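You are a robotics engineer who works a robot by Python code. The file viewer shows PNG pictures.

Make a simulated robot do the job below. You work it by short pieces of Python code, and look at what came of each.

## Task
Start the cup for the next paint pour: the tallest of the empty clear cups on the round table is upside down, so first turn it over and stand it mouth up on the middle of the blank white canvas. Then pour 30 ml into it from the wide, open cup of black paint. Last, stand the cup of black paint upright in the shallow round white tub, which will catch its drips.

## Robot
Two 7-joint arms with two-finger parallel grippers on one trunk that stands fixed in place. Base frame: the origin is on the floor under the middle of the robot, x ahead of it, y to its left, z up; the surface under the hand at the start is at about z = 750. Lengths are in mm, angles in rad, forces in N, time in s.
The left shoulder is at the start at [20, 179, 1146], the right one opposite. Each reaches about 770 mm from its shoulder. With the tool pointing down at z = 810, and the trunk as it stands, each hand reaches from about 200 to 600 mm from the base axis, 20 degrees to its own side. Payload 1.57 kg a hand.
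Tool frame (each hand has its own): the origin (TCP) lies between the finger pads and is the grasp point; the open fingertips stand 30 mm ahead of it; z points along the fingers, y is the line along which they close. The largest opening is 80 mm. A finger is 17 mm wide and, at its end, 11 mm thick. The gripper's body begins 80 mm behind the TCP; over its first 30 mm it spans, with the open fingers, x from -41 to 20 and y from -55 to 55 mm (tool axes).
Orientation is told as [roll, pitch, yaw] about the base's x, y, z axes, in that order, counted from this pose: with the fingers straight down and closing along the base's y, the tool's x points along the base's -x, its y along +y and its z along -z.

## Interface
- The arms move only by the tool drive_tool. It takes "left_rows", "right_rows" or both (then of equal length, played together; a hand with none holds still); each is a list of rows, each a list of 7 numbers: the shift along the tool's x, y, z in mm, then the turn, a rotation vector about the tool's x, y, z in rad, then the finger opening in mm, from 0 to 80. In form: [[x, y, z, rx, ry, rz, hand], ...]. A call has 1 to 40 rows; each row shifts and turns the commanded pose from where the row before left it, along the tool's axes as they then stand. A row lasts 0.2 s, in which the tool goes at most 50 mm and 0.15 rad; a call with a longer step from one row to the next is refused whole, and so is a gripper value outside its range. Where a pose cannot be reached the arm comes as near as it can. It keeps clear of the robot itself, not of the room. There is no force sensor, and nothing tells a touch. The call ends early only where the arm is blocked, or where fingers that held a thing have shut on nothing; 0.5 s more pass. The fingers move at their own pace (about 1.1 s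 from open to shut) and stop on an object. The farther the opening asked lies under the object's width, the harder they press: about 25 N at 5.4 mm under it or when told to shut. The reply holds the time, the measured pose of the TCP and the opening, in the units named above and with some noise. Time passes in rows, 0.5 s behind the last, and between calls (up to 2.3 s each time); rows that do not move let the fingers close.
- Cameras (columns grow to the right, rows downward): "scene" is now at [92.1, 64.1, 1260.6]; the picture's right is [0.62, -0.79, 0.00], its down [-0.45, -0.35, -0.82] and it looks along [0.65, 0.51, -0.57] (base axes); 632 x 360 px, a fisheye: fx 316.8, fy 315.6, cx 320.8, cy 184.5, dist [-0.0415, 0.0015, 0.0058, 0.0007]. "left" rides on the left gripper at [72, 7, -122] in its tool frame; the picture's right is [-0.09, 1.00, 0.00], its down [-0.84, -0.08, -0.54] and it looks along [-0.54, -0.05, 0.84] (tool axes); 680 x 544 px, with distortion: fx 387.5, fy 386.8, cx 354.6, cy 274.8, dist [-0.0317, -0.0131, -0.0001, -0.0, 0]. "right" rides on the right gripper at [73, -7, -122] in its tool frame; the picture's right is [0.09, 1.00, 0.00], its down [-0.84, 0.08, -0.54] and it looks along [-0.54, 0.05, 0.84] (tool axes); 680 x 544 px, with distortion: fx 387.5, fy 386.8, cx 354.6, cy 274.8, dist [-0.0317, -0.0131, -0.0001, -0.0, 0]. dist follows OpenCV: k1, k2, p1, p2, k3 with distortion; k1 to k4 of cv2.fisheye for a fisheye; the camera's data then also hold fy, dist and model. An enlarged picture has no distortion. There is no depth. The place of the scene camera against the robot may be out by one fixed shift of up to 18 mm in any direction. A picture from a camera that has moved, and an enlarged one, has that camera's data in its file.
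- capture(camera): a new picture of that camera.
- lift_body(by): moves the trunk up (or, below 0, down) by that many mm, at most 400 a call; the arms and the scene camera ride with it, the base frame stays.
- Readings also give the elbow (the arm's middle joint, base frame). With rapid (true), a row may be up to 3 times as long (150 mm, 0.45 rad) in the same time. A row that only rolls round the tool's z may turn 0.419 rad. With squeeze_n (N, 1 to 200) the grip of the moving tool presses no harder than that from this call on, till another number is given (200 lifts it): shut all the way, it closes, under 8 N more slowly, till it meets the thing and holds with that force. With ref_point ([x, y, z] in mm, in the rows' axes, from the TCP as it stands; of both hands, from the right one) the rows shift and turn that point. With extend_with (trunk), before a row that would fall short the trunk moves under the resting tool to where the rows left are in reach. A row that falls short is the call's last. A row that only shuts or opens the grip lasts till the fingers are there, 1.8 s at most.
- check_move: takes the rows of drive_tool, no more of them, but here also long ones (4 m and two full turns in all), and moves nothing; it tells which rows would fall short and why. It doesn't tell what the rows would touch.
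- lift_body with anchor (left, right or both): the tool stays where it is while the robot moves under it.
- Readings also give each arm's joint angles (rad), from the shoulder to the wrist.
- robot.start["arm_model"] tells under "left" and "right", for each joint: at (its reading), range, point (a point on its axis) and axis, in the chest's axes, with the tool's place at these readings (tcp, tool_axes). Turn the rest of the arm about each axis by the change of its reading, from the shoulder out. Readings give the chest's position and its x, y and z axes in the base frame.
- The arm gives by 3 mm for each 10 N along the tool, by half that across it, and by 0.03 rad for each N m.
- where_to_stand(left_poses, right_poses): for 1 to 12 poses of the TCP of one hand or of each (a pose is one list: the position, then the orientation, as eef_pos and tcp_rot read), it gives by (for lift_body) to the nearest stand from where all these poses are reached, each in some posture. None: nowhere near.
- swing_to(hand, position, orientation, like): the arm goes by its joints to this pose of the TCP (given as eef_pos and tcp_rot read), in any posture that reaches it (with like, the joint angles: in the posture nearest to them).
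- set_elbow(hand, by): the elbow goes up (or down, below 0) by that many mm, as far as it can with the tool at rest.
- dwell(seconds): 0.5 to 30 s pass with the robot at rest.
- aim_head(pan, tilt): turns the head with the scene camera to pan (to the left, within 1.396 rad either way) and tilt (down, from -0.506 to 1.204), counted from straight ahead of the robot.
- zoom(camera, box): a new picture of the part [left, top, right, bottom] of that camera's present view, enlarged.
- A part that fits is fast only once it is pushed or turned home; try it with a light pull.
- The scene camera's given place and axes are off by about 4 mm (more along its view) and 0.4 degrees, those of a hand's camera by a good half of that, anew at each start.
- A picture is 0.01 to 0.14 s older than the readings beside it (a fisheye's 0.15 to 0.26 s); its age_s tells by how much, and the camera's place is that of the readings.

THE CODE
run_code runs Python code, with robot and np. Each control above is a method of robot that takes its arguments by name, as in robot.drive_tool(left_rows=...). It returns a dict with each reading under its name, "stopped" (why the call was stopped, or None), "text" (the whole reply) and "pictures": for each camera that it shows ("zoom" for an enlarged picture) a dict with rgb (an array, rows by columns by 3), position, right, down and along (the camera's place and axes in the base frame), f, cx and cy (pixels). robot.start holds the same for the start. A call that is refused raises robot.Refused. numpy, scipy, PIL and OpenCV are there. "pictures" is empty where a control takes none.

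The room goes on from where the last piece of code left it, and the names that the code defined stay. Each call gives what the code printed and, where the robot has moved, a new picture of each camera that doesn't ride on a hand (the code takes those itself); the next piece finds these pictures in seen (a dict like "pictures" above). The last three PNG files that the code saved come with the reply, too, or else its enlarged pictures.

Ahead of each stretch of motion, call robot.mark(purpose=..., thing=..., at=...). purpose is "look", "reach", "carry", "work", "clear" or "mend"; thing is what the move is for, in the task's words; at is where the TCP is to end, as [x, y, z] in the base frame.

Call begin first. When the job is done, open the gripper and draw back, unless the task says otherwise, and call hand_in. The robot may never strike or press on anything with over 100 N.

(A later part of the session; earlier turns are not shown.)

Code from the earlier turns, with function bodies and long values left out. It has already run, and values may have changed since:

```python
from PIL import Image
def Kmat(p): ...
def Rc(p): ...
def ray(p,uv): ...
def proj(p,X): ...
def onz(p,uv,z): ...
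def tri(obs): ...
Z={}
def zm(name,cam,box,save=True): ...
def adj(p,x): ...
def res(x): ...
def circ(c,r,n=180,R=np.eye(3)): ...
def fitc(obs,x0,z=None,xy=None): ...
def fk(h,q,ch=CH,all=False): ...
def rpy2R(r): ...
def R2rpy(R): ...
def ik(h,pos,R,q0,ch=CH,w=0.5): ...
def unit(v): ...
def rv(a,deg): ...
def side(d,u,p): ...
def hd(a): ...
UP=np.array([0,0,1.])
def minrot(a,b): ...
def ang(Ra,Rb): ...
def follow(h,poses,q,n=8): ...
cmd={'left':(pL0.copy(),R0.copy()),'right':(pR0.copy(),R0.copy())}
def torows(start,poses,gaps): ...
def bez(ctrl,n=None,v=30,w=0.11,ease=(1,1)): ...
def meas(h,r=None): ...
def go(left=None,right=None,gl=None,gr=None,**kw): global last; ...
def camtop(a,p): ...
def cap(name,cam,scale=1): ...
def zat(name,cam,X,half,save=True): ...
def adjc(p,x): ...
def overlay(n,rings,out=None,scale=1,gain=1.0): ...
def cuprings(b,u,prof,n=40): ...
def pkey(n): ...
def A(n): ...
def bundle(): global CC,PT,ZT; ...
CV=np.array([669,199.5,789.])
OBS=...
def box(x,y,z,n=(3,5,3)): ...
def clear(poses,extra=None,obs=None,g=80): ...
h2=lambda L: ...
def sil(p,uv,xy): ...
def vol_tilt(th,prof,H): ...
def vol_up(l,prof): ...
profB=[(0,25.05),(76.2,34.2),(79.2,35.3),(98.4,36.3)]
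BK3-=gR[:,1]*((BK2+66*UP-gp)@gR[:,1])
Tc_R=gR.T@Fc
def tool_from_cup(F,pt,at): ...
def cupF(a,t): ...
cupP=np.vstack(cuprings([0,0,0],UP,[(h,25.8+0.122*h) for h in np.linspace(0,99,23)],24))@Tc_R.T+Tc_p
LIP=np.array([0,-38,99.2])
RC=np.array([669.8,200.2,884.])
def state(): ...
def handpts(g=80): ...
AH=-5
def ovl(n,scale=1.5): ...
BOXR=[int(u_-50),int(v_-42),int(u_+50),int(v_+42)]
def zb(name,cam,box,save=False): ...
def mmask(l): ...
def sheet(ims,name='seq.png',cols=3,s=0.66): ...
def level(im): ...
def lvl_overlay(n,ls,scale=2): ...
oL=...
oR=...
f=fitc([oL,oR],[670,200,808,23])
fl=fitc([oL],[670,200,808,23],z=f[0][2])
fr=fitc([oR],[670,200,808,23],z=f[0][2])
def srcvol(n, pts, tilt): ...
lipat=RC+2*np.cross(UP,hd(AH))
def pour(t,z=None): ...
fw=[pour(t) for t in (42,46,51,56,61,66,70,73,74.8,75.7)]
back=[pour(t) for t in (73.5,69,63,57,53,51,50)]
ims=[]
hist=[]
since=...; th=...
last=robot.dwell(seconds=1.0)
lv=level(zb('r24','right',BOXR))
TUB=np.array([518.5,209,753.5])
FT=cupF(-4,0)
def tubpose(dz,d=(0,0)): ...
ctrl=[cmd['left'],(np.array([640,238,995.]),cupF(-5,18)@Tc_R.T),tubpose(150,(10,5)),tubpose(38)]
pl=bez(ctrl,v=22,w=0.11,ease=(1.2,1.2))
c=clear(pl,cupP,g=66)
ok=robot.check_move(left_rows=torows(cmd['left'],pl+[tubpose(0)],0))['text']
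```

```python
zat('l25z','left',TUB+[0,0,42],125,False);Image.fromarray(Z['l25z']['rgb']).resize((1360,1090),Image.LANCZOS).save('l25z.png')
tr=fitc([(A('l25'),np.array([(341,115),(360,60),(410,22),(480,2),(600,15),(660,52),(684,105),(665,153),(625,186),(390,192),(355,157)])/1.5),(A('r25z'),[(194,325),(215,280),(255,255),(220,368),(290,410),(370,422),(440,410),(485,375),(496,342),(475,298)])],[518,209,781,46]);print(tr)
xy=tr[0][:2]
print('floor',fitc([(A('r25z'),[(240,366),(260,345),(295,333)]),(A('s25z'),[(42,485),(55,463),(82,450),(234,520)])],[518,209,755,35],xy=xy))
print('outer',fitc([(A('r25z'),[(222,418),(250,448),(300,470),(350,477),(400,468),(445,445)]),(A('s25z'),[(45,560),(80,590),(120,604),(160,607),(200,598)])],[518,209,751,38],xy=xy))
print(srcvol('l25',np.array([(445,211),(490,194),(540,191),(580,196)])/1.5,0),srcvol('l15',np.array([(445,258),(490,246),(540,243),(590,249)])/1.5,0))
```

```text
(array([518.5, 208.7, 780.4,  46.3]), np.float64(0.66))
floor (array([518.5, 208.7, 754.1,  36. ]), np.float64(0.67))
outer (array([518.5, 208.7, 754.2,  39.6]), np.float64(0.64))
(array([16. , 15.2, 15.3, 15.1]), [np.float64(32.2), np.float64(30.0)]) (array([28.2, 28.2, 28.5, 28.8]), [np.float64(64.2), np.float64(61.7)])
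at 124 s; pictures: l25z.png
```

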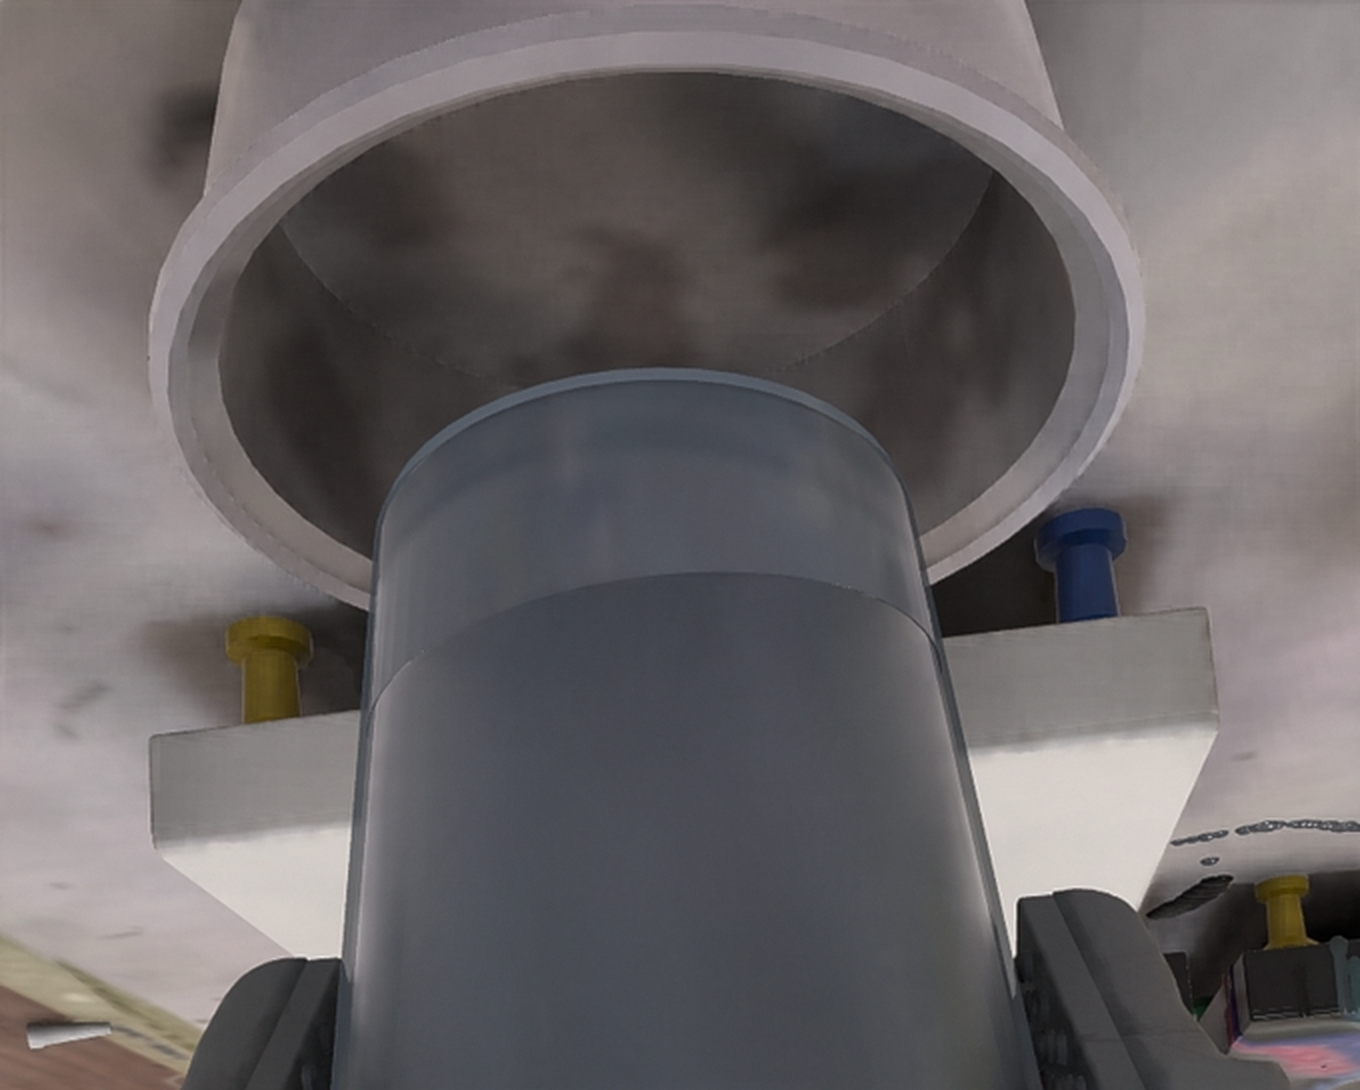

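```python
f=fitc([(A('l25z'),h2([(285,228),(320,283),(400,342),(480,376),(800,362),(900,303),(960,240),(990,180)]))],[518,209,754,36],xy=xy);print(f)
zf=float(np.clip(f[0][2],752,753.3))
TUB=np.array([518.0,208.8,zf-0.3])
robot.mark(purpose='carry',thing='cup of black paint',at=tubpose(0)[0].tolist())
r=go(left=bez([cmd['left'],tubpose(0)],n=6,ease=(0.6,1.6)));print(state())
cap('l26','left',1.5);zat('r26z','right',TUB+[0,0,45],85);
```

```text
(array([518.5, 208.7, 754.7,  35.6]), np.float64(0.13))
left at [509.5 208.8 815.8] err [ 0.1 -0.6  1. ] [ 0.    -0.004  0.003] gap 64.4 q [0.871, 0.97, -1.358, 1.84, 0.236, -0.838, 1.258] elbow [167.4, 406.0, 1031.7]
t 125.8 stopped None chest [0.6, -0.6, 1145.5]
{'tilt': np.float64(0.23), 'lip': array([515.4, 170.3, 853.2]), 'base': array([518.4, 208.3, 754. ])}
at 126 s; pictures: scene, l26.png, r26z.png
```

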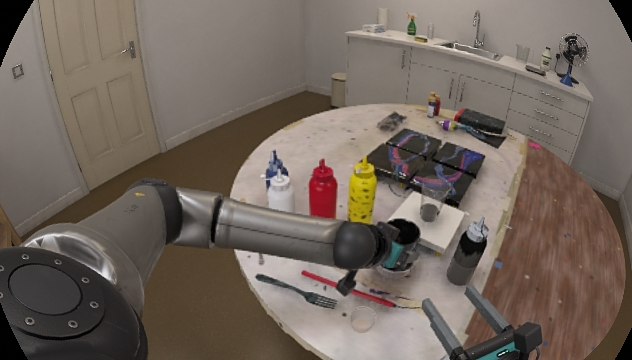

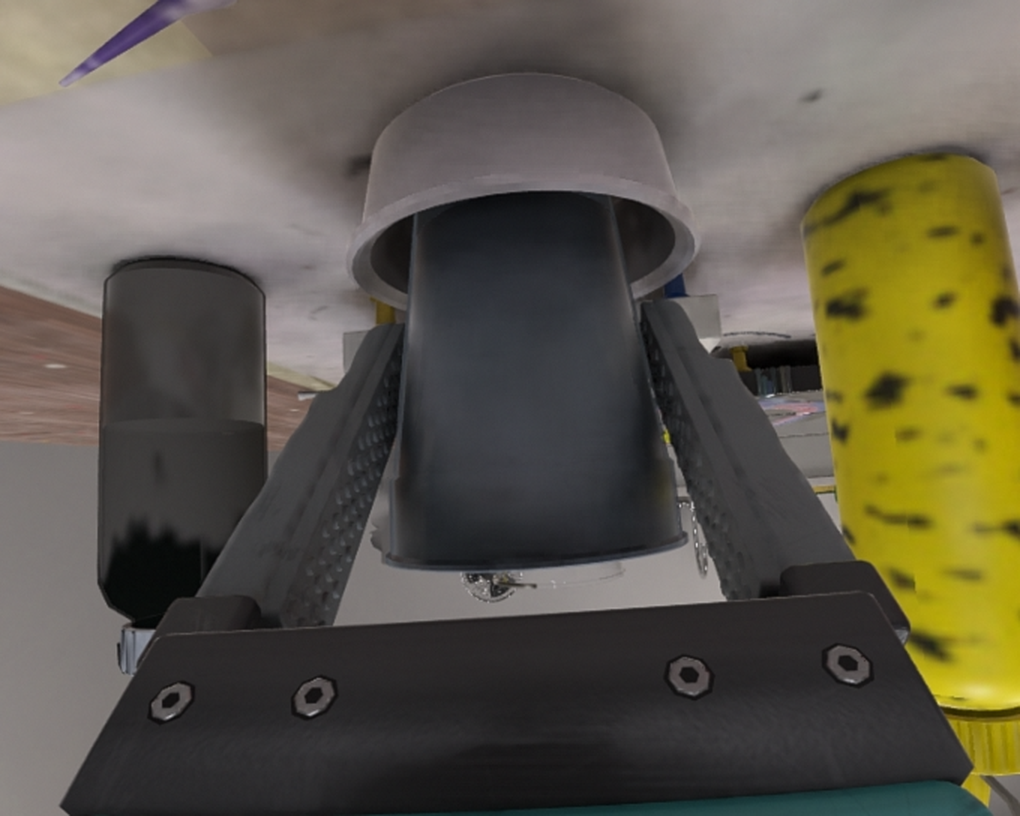

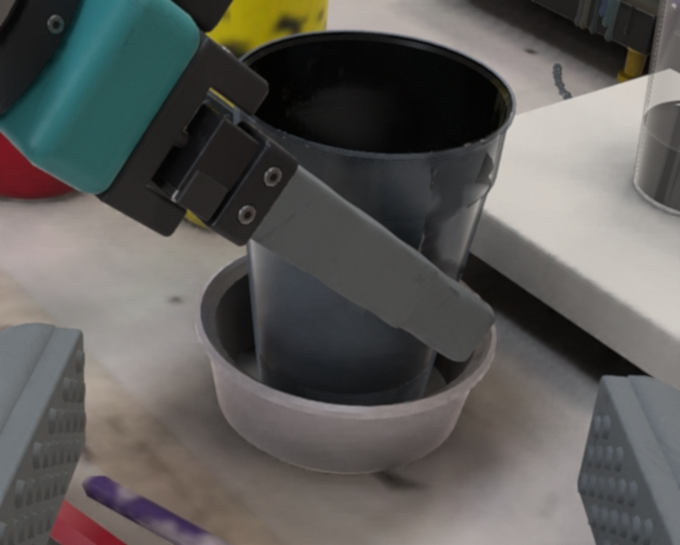

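```python
p0,Rt=cmd['left']
pl=bez([cmd['left'],(p0-75*Rt[:,2]-[0,0,8],Rt),(p0-110*Rt[:,2],Rt),(np.array([412,240,935.]),Rt)],v=24)
print(clear(pl,obs={**OBS,'black':[(518.4,208.3,38,853)]}))
ok=robot.check_move(left_rows=torows(cmd['left'],pl,80))['text'];print(ok)
if ok.startswith('every row'):
    robot.mark(purpose='clear',thing='cup of black paint',at=pl[-1][0].tolist())
    r=go(left=[cmd['left']]+pl,gl=80)
    cap('l27','left',1.5);cap('r27','right',1.5);zat('s27z','scene',[600,200,800],62);print(level(zb('r27b','right',BOXR)))
```

```text
{'white': (144, 9), 'red': (93, 9), 'yellow': (46, 0), 'blue': (219, 9), 'blackb': (56, 0), 'small': (27, 0), 'tub': (8, 0), 'recv': (107, 0), 'black': (2, 1), 'Rhand': (61, 2)}
every row is in reach
left at [411.8 240.5 934.8] err [-0.2  0.5 -0.2] [-0.001 -0.004 -0.001] gap 79.8 q [0.923, 1.405, -1.222, 2.41, 0.469, -1.012, 1.229] elbow [82.9, 461.5, 1107.3]
t 128.9 stopped None chest [0.6, -0.6, 1145.5]
(21.8, 32.8)
at 131 s; pictures: scene, l27.png, r27.png, s27z.png
```

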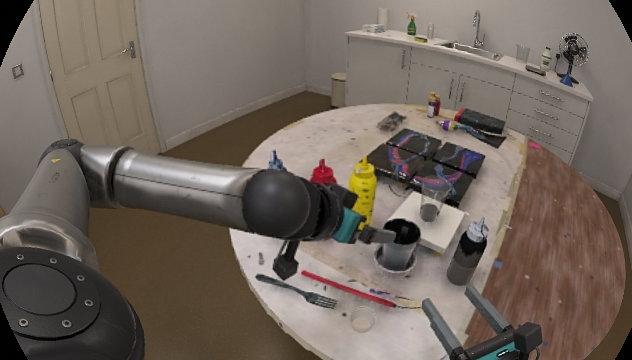

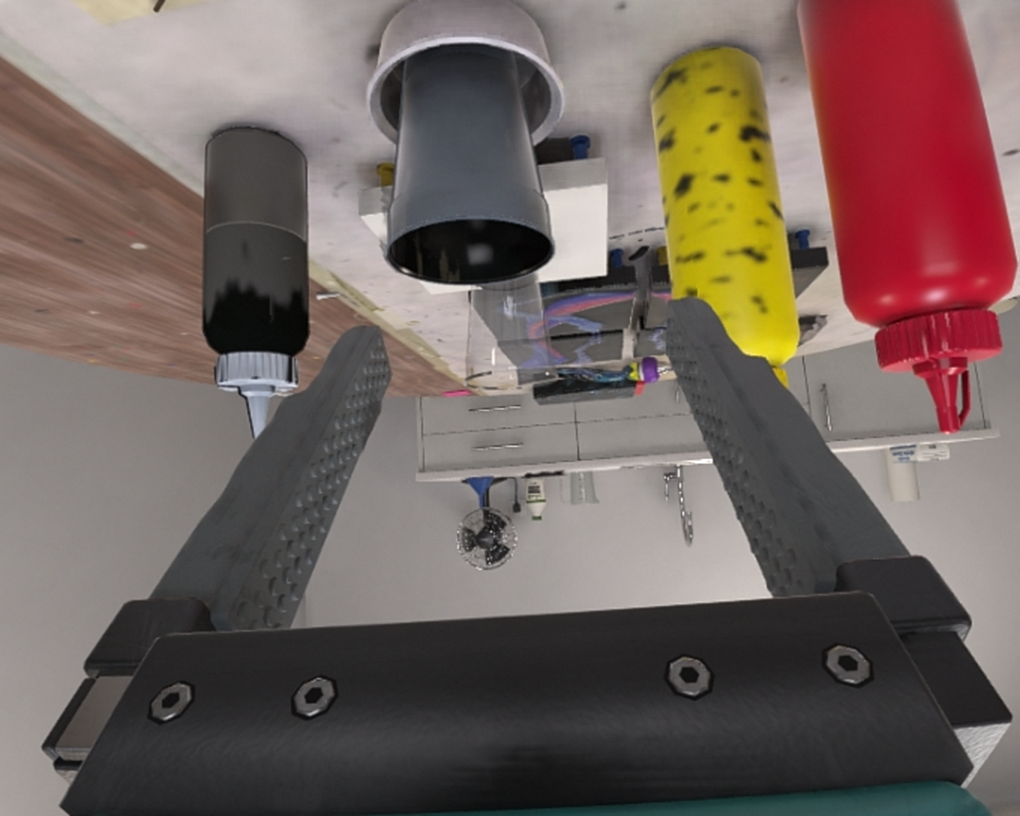

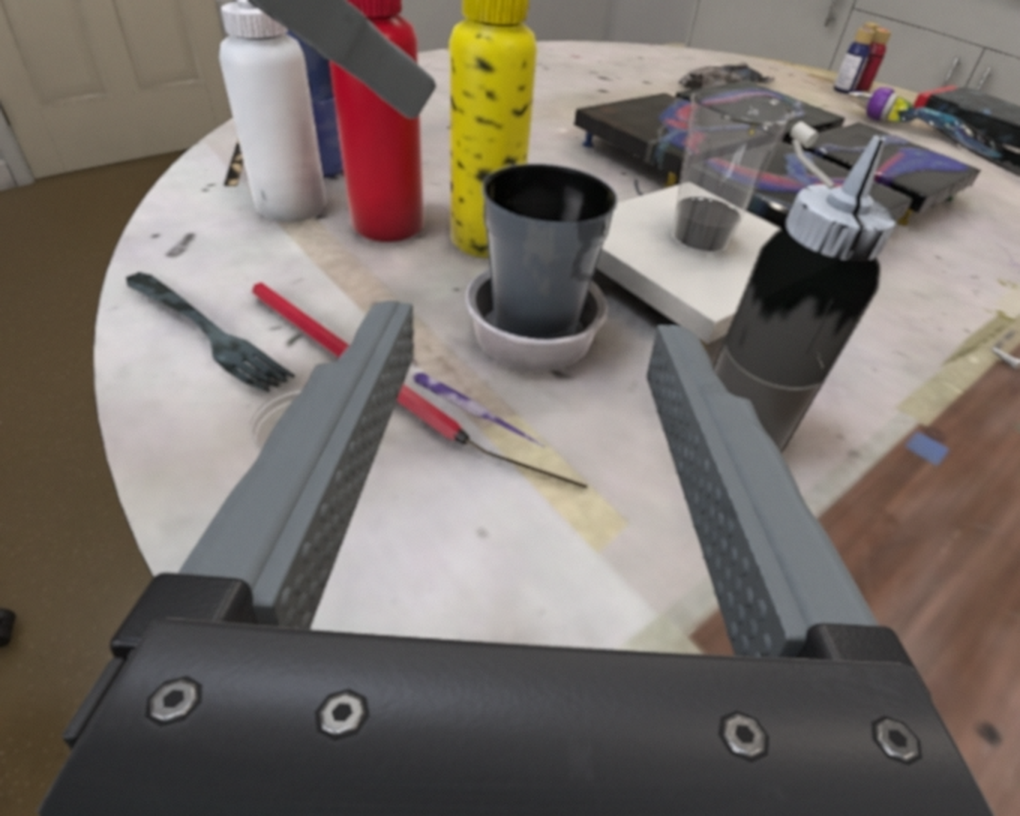

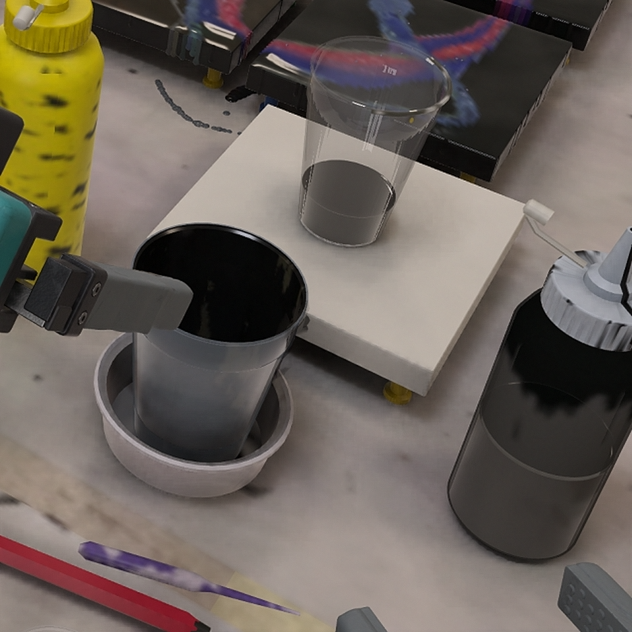

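Request:
hand_in()

```text
Handed in.
```

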